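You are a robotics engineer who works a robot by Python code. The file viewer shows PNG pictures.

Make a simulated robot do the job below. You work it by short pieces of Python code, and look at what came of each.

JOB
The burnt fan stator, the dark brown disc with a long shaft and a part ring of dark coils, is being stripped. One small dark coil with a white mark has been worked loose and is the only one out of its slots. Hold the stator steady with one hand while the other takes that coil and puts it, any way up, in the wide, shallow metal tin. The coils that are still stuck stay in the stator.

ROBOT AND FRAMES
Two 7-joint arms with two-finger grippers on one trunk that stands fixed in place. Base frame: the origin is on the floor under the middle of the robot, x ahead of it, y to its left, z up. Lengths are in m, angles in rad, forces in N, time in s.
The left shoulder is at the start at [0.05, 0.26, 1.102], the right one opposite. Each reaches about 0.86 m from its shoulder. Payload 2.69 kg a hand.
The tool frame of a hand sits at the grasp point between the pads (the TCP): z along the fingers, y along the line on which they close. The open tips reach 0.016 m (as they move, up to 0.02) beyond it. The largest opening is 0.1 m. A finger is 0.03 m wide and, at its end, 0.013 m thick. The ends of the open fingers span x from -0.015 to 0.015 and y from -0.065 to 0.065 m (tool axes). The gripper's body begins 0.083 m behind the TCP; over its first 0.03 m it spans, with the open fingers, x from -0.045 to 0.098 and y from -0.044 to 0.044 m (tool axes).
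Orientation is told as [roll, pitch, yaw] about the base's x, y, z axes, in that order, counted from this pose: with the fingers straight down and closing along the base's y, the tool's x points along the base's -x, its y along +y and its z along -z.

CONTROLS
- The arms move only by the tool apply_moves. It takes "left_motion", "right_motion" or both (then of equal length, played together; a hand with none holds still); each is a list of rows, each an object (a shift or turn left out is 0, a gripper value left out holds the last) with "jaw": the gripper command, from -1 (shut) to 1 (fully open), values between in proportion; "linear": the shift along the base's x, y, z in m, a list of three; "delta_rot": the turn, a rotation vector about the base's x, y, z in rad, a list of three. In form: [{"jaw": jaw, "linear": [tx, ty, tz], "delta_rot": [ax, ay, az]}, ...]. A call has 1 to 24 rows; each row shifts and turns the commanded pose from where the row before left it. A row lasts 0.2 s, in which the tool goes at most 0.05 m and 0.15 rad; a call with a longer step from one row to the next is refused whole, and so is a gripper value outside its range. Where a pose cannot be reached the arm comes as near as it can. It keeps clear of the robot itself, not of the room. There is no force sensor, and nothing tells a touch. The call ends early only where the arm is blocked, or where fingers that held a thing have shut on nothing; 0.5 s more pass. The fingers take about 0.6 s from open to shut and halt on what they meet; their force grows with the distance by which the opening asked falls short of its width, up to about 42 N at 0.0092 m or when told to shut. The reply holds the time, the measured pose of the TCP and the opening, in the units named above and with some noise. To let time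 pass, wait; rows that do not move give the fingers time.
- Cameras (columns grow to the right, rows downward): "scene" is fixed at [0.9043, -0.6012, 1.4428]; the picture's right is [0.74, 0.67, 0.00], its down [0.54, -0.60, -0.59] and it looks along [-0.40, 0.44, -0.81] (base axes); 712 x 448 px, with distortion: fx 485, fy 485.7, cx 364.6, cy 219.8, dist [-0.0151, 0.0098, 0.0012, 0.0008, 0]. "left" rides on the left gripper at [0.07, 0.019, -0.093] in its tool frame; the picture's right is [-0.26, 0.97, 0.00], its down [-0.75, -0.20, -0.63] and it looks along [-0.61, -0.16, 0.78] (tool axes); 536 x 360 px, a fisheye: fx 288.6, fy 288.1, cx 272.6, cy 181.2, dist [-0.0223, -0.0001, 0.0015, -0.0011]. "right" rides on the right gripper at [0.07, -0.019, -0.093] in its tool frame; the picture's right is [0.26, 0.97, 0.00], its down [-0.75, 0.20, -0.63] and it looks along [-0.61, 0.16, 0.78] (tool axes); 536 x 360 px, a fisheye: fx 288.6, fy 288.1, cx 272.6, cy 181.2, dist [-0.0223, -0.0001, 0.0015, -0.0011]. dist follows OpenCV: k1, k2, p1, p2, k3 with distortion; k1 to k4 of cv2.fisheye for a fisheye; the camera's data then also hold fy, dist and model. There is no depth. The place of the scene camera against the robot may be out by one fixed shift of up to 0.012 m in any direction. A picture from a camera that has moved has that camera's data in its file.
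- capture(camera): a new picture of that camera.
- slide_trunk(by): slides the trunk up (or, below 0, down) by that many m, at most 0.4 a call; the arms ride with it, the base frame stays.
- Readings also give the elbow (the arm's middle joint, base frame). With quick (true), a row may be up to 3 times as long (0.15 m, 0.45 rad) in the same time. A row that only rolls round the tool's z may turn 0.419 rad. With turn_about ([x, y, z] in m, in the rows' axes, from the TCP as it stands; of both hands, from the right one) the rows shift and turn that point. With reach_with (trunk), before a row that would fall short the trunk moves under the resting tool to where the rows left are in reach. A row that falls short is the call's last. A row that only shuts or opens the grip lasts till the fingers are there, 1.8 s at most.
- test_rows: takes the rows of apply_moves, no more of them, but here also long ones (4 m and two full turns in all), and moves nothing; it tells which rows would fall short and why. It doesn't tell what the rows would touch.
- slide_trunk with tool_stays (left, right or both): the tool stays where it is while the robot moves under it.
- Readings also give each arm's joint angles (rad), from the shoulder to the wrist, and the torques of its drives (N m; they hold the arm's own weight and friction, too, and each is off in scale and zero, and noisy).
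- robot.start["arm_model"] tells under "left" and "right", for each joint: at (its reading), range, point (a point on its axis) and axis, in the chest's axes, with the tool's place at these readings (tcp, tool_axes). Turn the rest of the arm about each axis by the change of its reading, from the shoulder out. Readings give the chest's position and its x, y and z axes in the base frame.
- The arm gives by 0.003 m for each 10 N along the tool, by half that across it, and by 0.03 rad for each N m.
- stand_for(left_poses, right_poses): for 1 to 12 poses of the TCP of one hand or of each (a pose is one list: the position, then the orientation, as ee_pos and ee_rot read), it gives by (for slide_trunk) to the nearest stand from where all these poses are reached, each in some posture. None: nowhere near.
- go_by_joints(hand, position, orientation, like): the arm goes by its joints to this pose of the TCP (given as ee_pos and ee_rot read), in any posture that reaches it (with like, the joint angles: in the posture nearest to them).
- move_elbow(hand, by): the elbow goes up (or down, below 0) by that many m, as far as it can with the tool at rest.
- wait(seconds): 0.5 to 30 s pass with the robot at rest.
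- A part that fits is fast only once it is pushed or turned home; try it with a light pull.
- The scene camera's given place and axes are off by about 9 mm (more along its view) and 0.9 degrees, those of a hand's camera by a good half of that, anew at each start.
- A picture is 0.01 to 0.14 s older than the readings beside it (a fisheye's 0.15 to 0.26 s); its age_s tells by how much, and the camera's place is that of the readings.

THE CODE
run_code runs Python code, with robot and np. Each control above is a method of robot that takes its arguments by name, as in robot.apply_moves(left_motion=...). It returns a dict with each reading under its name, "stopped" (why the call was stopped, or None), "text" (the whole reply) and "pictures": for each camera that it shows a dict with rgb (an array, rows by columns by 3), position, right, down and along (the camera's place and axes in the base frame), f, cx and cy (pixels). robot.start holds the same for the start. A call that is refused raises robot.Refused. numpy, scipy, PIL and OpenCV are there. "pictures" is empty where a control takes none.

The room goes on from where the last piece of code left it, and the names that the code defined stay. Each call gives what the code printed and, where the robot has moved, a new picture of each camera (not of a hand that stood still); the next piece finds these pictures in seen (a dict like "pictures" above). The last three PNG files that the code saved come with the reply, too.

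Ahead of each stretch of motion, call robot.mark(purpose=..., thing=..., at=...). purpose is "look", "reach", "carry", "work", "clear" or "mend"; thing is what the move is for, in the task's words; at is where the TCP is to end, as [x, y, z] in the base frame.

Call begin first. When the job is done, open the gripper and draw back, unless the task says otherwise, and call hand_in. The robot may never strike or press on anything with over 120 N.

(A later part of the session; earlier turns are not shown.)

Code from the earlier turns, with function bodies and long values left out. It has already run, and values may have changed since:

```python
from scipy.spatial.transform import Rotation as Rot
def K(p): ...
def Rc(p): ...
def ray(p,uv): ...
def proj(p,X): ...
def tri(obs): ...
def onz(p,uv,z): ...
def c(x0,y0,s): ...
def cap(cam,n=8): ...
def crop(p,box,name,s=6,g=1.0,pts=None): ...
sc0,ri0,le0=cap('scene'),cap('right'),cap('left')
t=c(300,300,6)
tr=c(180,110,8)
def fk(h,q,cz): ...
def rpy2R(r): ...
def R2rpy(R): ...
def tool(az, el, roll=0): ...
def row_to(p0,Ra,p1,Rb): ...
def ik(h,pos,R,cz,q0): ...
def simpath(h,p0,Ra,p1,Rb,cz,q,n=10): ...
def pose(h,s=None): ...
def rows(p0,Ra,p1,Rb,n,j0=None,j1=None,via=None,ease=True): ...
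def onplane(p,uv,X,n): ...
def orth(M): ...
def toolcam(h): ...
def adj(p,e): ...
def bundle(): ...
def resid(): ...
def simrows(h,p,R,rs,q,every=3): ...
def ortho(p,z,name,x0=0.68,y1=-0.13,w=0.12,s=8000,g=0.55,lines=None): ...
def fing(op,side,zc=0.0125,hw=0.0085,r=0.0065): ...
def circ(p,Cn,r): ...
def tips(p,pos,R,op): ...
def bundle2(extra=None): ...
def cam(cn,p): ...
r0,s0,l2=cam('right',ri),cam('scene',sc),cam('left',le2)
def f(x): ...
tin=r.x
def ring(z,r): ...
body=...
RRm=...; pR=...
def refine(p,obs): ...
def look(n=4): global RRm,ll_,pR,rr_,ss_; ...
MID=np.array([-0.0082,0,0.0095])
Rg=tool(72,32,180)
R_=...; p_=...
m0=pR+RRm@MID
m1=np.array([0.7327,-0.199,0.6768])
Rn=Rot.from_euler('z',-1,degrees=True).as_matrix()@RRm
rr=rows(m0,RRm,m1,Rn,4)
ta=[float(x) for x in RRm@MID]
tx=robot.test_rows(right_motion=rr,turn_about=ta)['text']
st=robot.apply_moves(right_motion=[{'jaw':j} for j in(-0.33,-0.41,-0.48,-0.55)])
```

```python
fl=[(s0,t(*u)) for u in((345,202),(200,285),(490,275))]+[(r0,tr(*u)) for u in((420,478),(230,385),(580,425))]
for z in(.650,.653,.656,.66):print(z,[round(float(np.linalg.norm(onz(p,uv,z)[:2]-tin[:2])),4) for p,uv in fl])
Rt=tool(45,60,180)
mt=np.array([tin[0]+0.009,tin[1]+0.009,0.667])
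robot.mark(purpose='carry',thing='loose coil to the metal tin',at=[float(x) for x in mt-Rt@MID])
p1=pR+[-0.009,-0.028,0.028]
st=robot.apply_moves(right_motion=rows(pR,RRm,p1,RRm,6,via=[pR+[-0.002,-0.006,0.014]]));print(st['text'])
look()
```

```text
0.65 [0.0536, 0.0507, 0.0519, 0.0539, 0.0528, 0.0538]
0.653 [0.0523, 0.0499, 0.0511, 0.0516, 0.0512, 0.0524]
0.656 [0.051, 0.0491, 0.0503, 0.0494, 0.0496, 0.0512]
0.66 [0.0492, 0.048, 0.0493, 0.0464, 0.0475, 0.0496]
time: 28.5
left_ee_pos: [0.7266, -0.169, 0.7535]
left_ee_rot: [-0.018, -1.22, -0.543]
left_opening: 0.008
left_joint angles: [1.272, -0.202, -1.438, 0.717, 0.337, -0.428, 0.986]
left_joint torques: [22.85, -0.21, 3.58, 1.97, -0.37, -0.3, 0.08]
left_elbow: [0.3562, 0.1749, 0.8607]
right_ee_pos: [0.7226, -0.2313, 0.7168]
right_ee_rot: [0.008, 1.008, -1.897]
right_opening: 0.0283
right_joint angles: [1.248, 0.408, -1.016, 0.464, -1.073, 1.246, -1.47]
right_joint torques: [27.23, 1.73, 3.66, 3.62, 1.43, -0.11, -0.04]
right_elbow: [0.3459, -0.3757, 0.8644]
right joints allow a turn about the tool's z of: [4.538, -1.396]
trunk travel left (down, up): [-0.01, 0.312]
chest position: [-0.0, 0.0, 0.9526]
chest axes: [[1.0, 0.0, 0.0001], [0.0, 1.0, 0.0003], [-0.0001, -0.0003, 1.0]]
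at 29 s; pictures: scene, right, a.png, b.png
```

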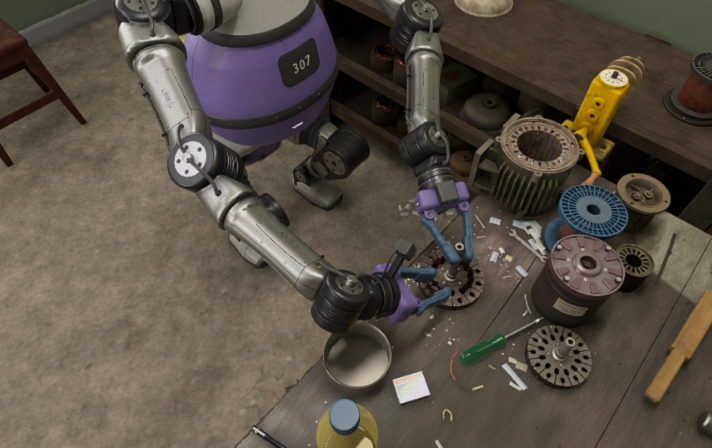

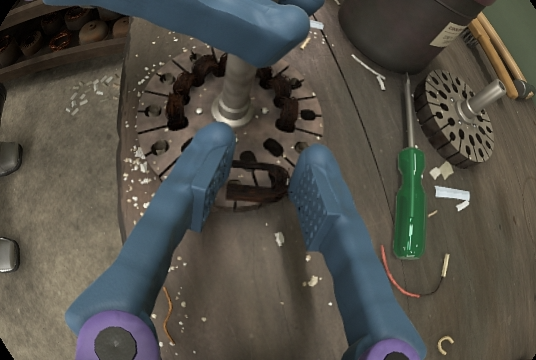

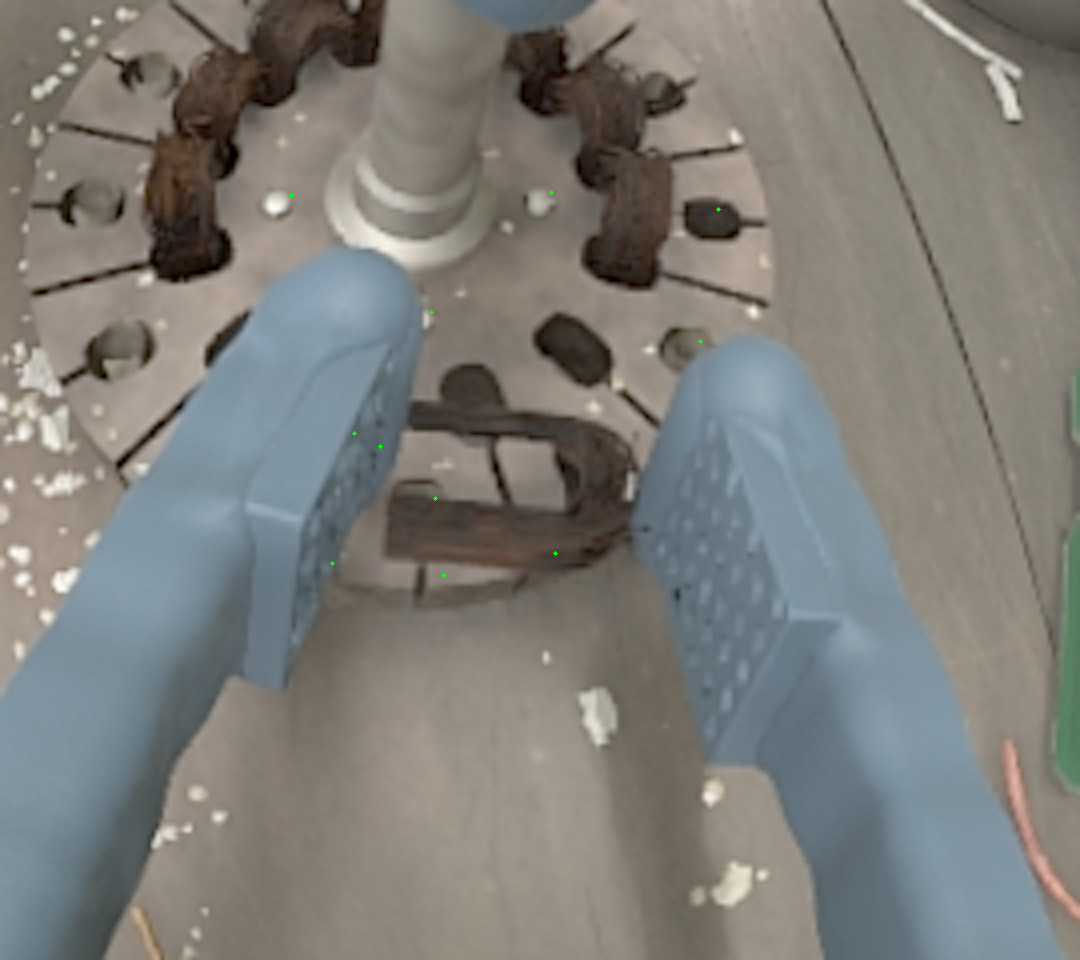

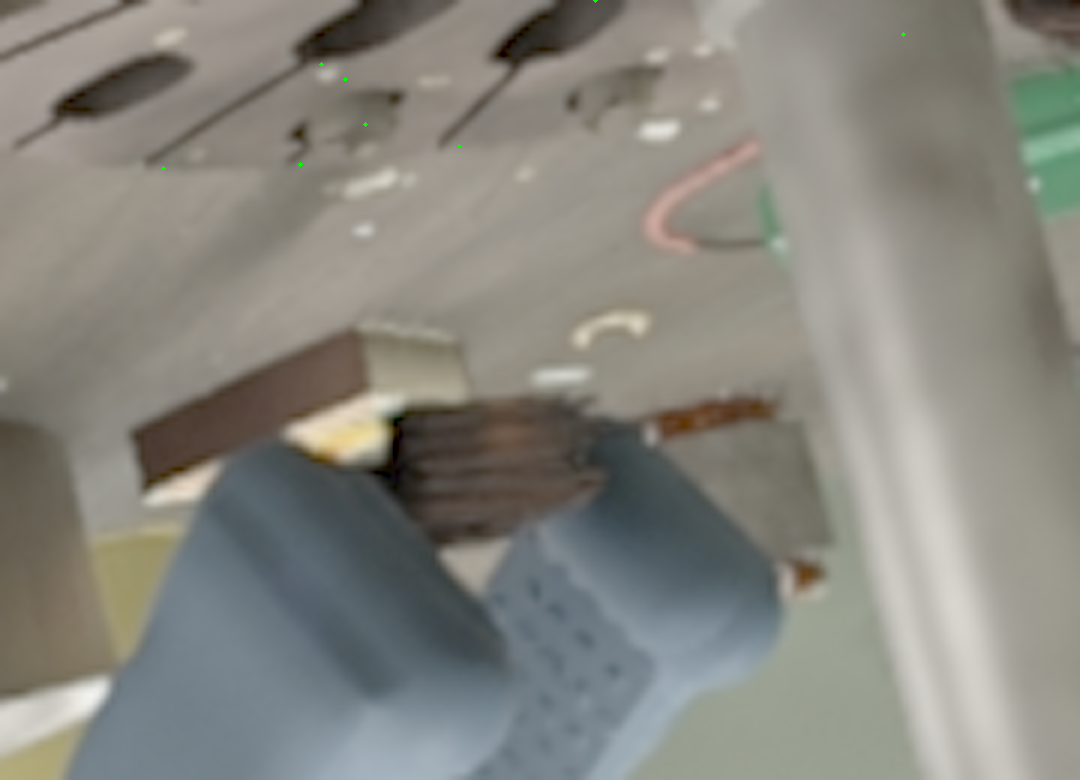

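```python
m0=pR+RRm@MID
Rt=tool(45,62,180)
mt=np.array([tin[0]+0.007,tin[1]+0.007,0.6665])
n=17
rr=rows(m0,RRm,mt,Rt,n,via=[[0.712,-0.27,0.75],[0.703,-0.39,0.77],[0.700,-0.401,0.745]])
for r_,q_ in zip(rr,rows(m0,RRm,mt,Rt,12)+[{'delta_rot':[0,0,0]}]*5):r_['delta_rot']=q_['delta_rot']
hand=[np.array([x,s*y,z]) for s in(-1,1) for x in(-.015,.015) for z,y in zip(np.linspace(.017,-.083,12),np.linspace(.032,.046,12))]+body+[MID+[-.008,0,.008]]
hand=np.array(hand)-MID
def tinclear(pts):
    rad=np.linalg.norm(pts[:,:2]-tin[:2],axis=1);return np.hypot(rad-.054,np.maximum(pts[:,2]-tin[2],0)).min()
p_,R_=m0.copy(),RRm.copy();cl=[]
for r_ in rr:
    p_=p_+r_['linear'];R_=Rot.from_rotvec(r_['delta_rot']).as_matrix()@R_
    pts=p_+hand@R_.T;cl.append(tinclear(pts));print(p_,cl[-1].round(4),np.linalg.norm(np.r_[pts,[p_-.215*R_[:,2]]][:,:2]-[.793,-.515],axis=1).min().round(3))
ta=[float(x) for x in RRm@MID]
tx=robot.test_rows(right_motion=rr,turn_about=ta)['text'];print(tx)
if tx.startswith('every') and min(cl)>0.006:
    robot.mark(purpose='carry',thing='loose coil to the metal tin',at=[float(x) for x in mt-Rt@MID])
    st=robot.apply_moves(right_motion=rr,turn_about=ta);print(st['text'])
    pR,RRm=pose('right');print(pR+RRm@MID)
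    crop(cap('right',3),(60,30,480,330),'a.png',2,0.7)
```

```text
[ 0.7226 -0.2327  0.7096] 0.0398 0.166
[ 0.7208 -0.2408  0.7161] 0.0481 0.164
[ 0.7186 -0.2524  0.7235] 0.0598 0.161
[ 0.7162 -0.2675  0.7312] 0.0672 0.154
[ 0.7137 -0.2854  0.7383] 0.0607 0.146
[ 0.7112 -0.3051  0.744 ] 0.0503 0.138
[ 0.7089 -0.3252  0.7477] 0.0431 0.132
[ 0.7069 -0.3442  0.7488] 0.042 0.127
[ 0.7053 -0.3608  0.7469] 0.0427 0.119
[ 0.7042 -0.3742  0.7419] 0.0368 0.114
[ 0.7036 -0.384   0.734 ] 0.0308 0.109
[ 0.7034 -0.3904  0.7236] 0.0246 0.105
[ 0.7038 -0.3938  0.7115] 0.0205 0.103
[ 0.7044 -0.3951  0.6985] 0.0113 0.101
[ 0.7052 -0.395   0.6858] 0.0088 0.101
[ 0.7061 -0.3944  0.6748] 0.0081 0.101
[ 0.7068 -0.3937  0.6665] 0.0074 0.101
every row is in reach
time: 32.3
left_ee_pos: [0.7266, -0.169, 0.7535]
left_ee_rot: [-0.018, -1.22, -0.543]
left_opening: 0.008
left_joint angles: [1.272, -0.202, -1.438, 0.717, 0.337, -0.426, 0.984]
left_joint torques: [22.85, -1.06, 3.67, 0.91, -0.37, -0.28, 0.02]
left_elbow: [0.3562, 0.1749, 0.8607]
right_ee_pos: [0.7082, -0.3924, 0.6793]
right_ee_rot: [0.003, 0.492, -2.356]
right_opening: 0.028
right_joint angles: [1.325, 0.628, -1.286, 0.642, -1.426, 1.157, -0.885]
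right_joint torques: [25.03, 3.29, 3.91, 1.83, 0.42, -0.38, 0.06]
right_elbow: [0.3205, -0.4392, 0.8925]
right joints allow a turn about the tool's z of: [3.84, -2.094]
trunk travel left (down, up): [-0.01, 0.312]
chest position: [-0.0001, 0.0001, 0.9526]
chest axes: [[1.0, 0.0, 0.0001], [0.0, 1.0, 0.0002], [-0.0001, -0.0002, 1.0]]
[ 0.7063 -0.3944  0.6671]
at 32 s; pictures: scene, right, a.png
```

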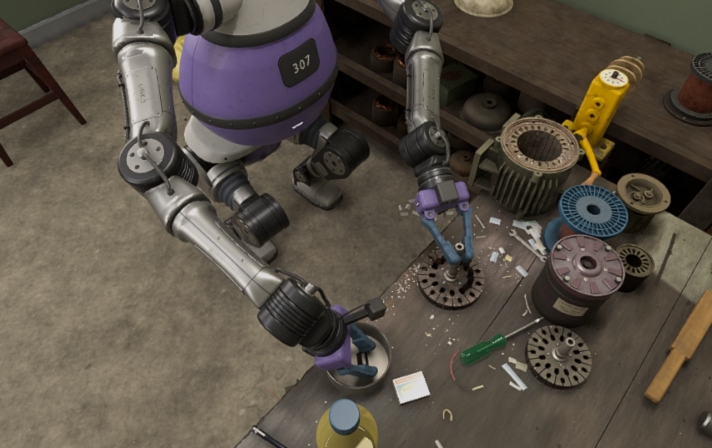

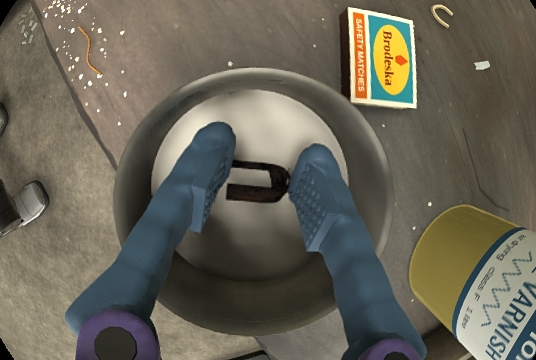

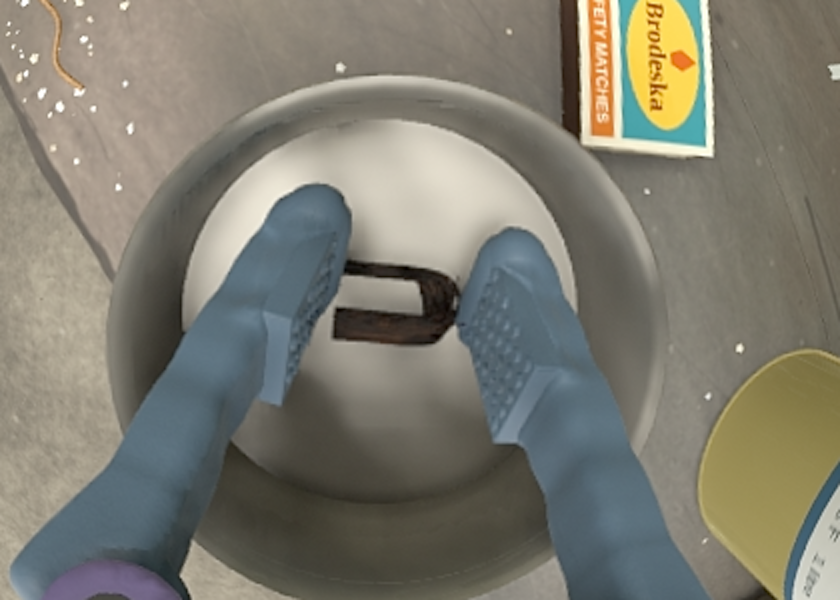

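```python
pL,RLm=pose('left')
eR=pR+[-0.07,-0.02,0.125];eL=pL-0.10*RLm[:,2]+[0,0,0.02]
r_out=rows(pR,RRm,eR,RRm,10,via=[pR+[-0.008,-0.008,0.08]])
right=[{'jaw':-0.42},{'jaw':-0.24}]+r_out+[{'jaw':-0.24}]*7
left=[{'jaw':-1}]*4+[{'jaw':j} for j in(-0.85,-0.7,-0.5,-0.25,0,0,0,0)]+rows(pL,RLm,eL,RLm,7)
tx=robot.test_rows(left_motion=left,right_motion=right)['text'];print(tx)
if tx.startswith('every'):
    robot.mark(purpose='clear',thing='coil in the tin, and the stator',at=[float(x) for x in eR])
    st=robot.apply_moves(left_motion=left,right_motion=right);print(st['text'])
    scF=cap('scene',4)
    crop(scF,(300,225,510,410),'a.png',5,0.7)
    crop(sc0,(300,225,510,410),'b.png',5,0.7)
```

```text
every row is in reach
time: 36.6
left_ee_pos: [0.6487, -0.1165, 0.8078]
left_ee_rot: [-0.002, -1.223, -0.553]
left_opening: 0.0502
left_joint angles: [1.285, 0.131, -1.419, 1.419, 0.272, -0.801, 1.107]
left_joint torques: [21.66, -1.92, 5.63, 2.33, -0.47, 0.03, 0.04]
left_elbow: [0.3666, 0.2805, 0.8632]
right_ee_pos: [0.6366, -0.4112, 0.8024]
right_ee_rot: [0.003, 0.486, -2.354]
right_opening: 0.0375
right_joint angles: [1.454, 0.96, -1.269, 1.173, -1.443, 1.328, -0.606]
right_joint torques: [22.0, 2.36, 6.13, 1.25, 0.44, -0.47, 0.02]
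right_elbow: [0.2525, -0.5204, 0.9388]
left joints allow a turn about the tool's z of: [5.585, -1.92]
right joints allow a turn about the tool's z of: [3.665, -2.269]
trunk travel left (down, up): [-0.01, 0.312]
chest position: [-0.0, 0.0002, 0.9529]
chest axes: [[1.0, 0.0, 0.0], [0.0, 1.0, 0.0], [0.0, 0.0, 1.0]]
at 37 s; pictures: scene, right, left, a.png, b.png
```

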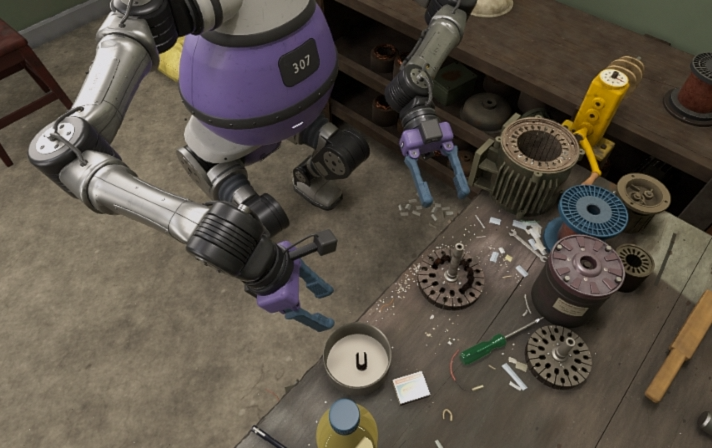

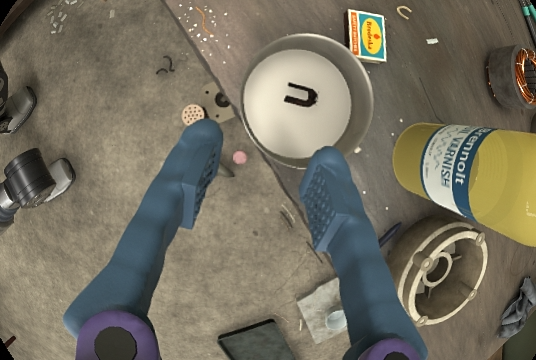

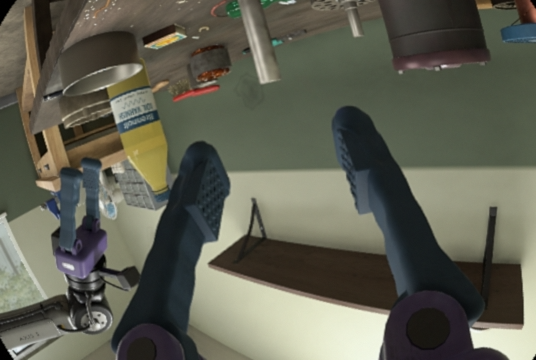

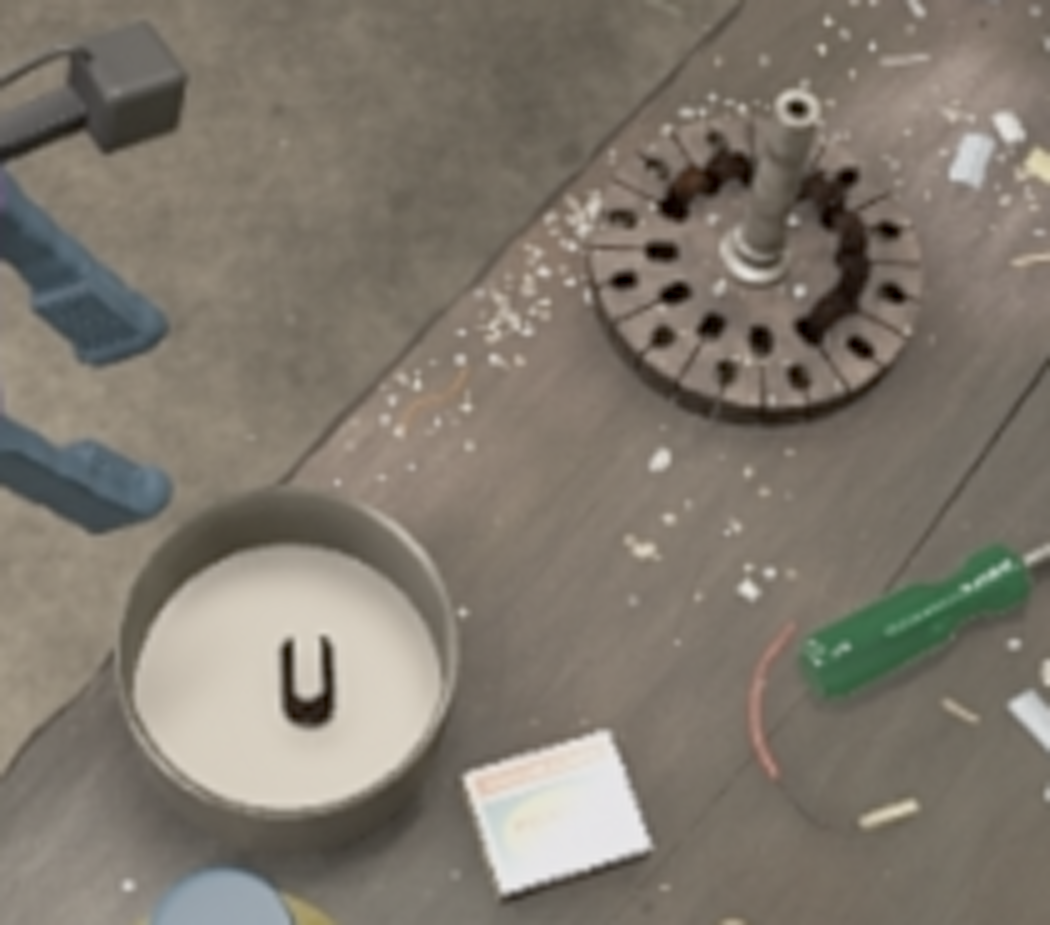

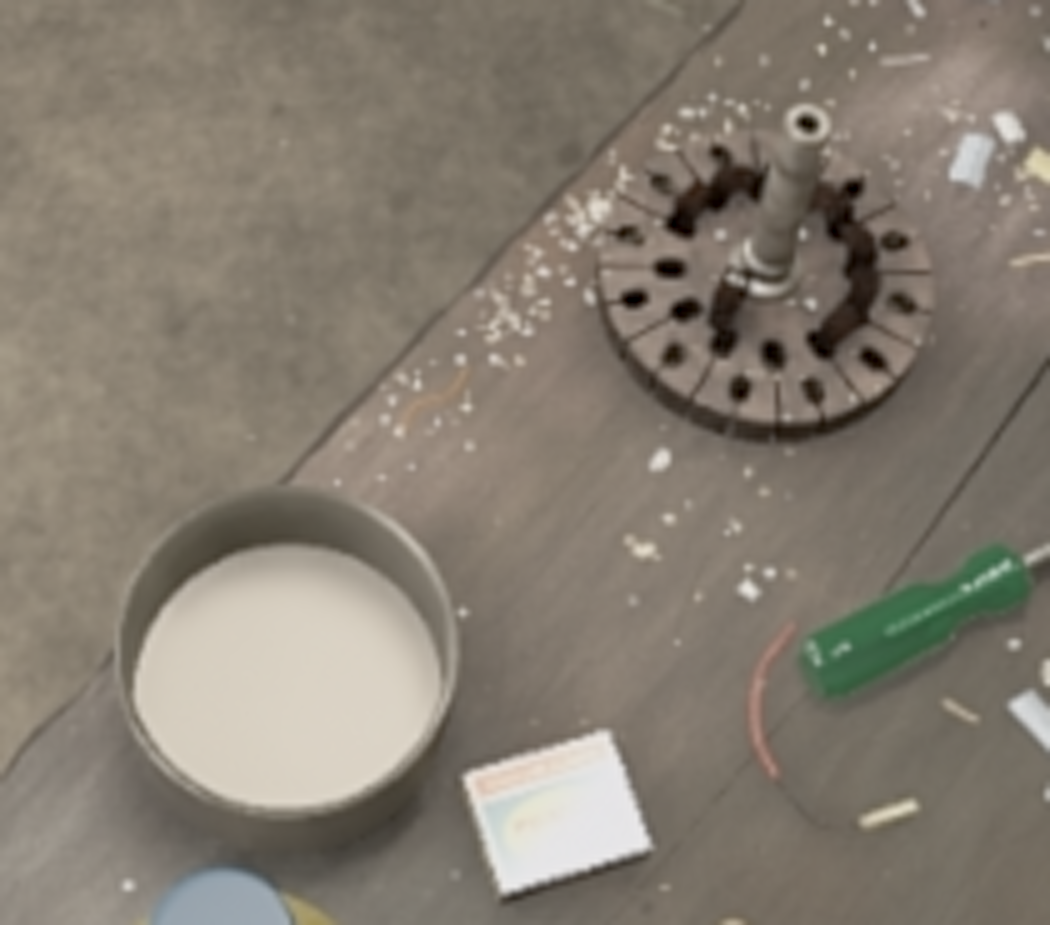

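Request:
hand_in()

```text
Handed in.
```

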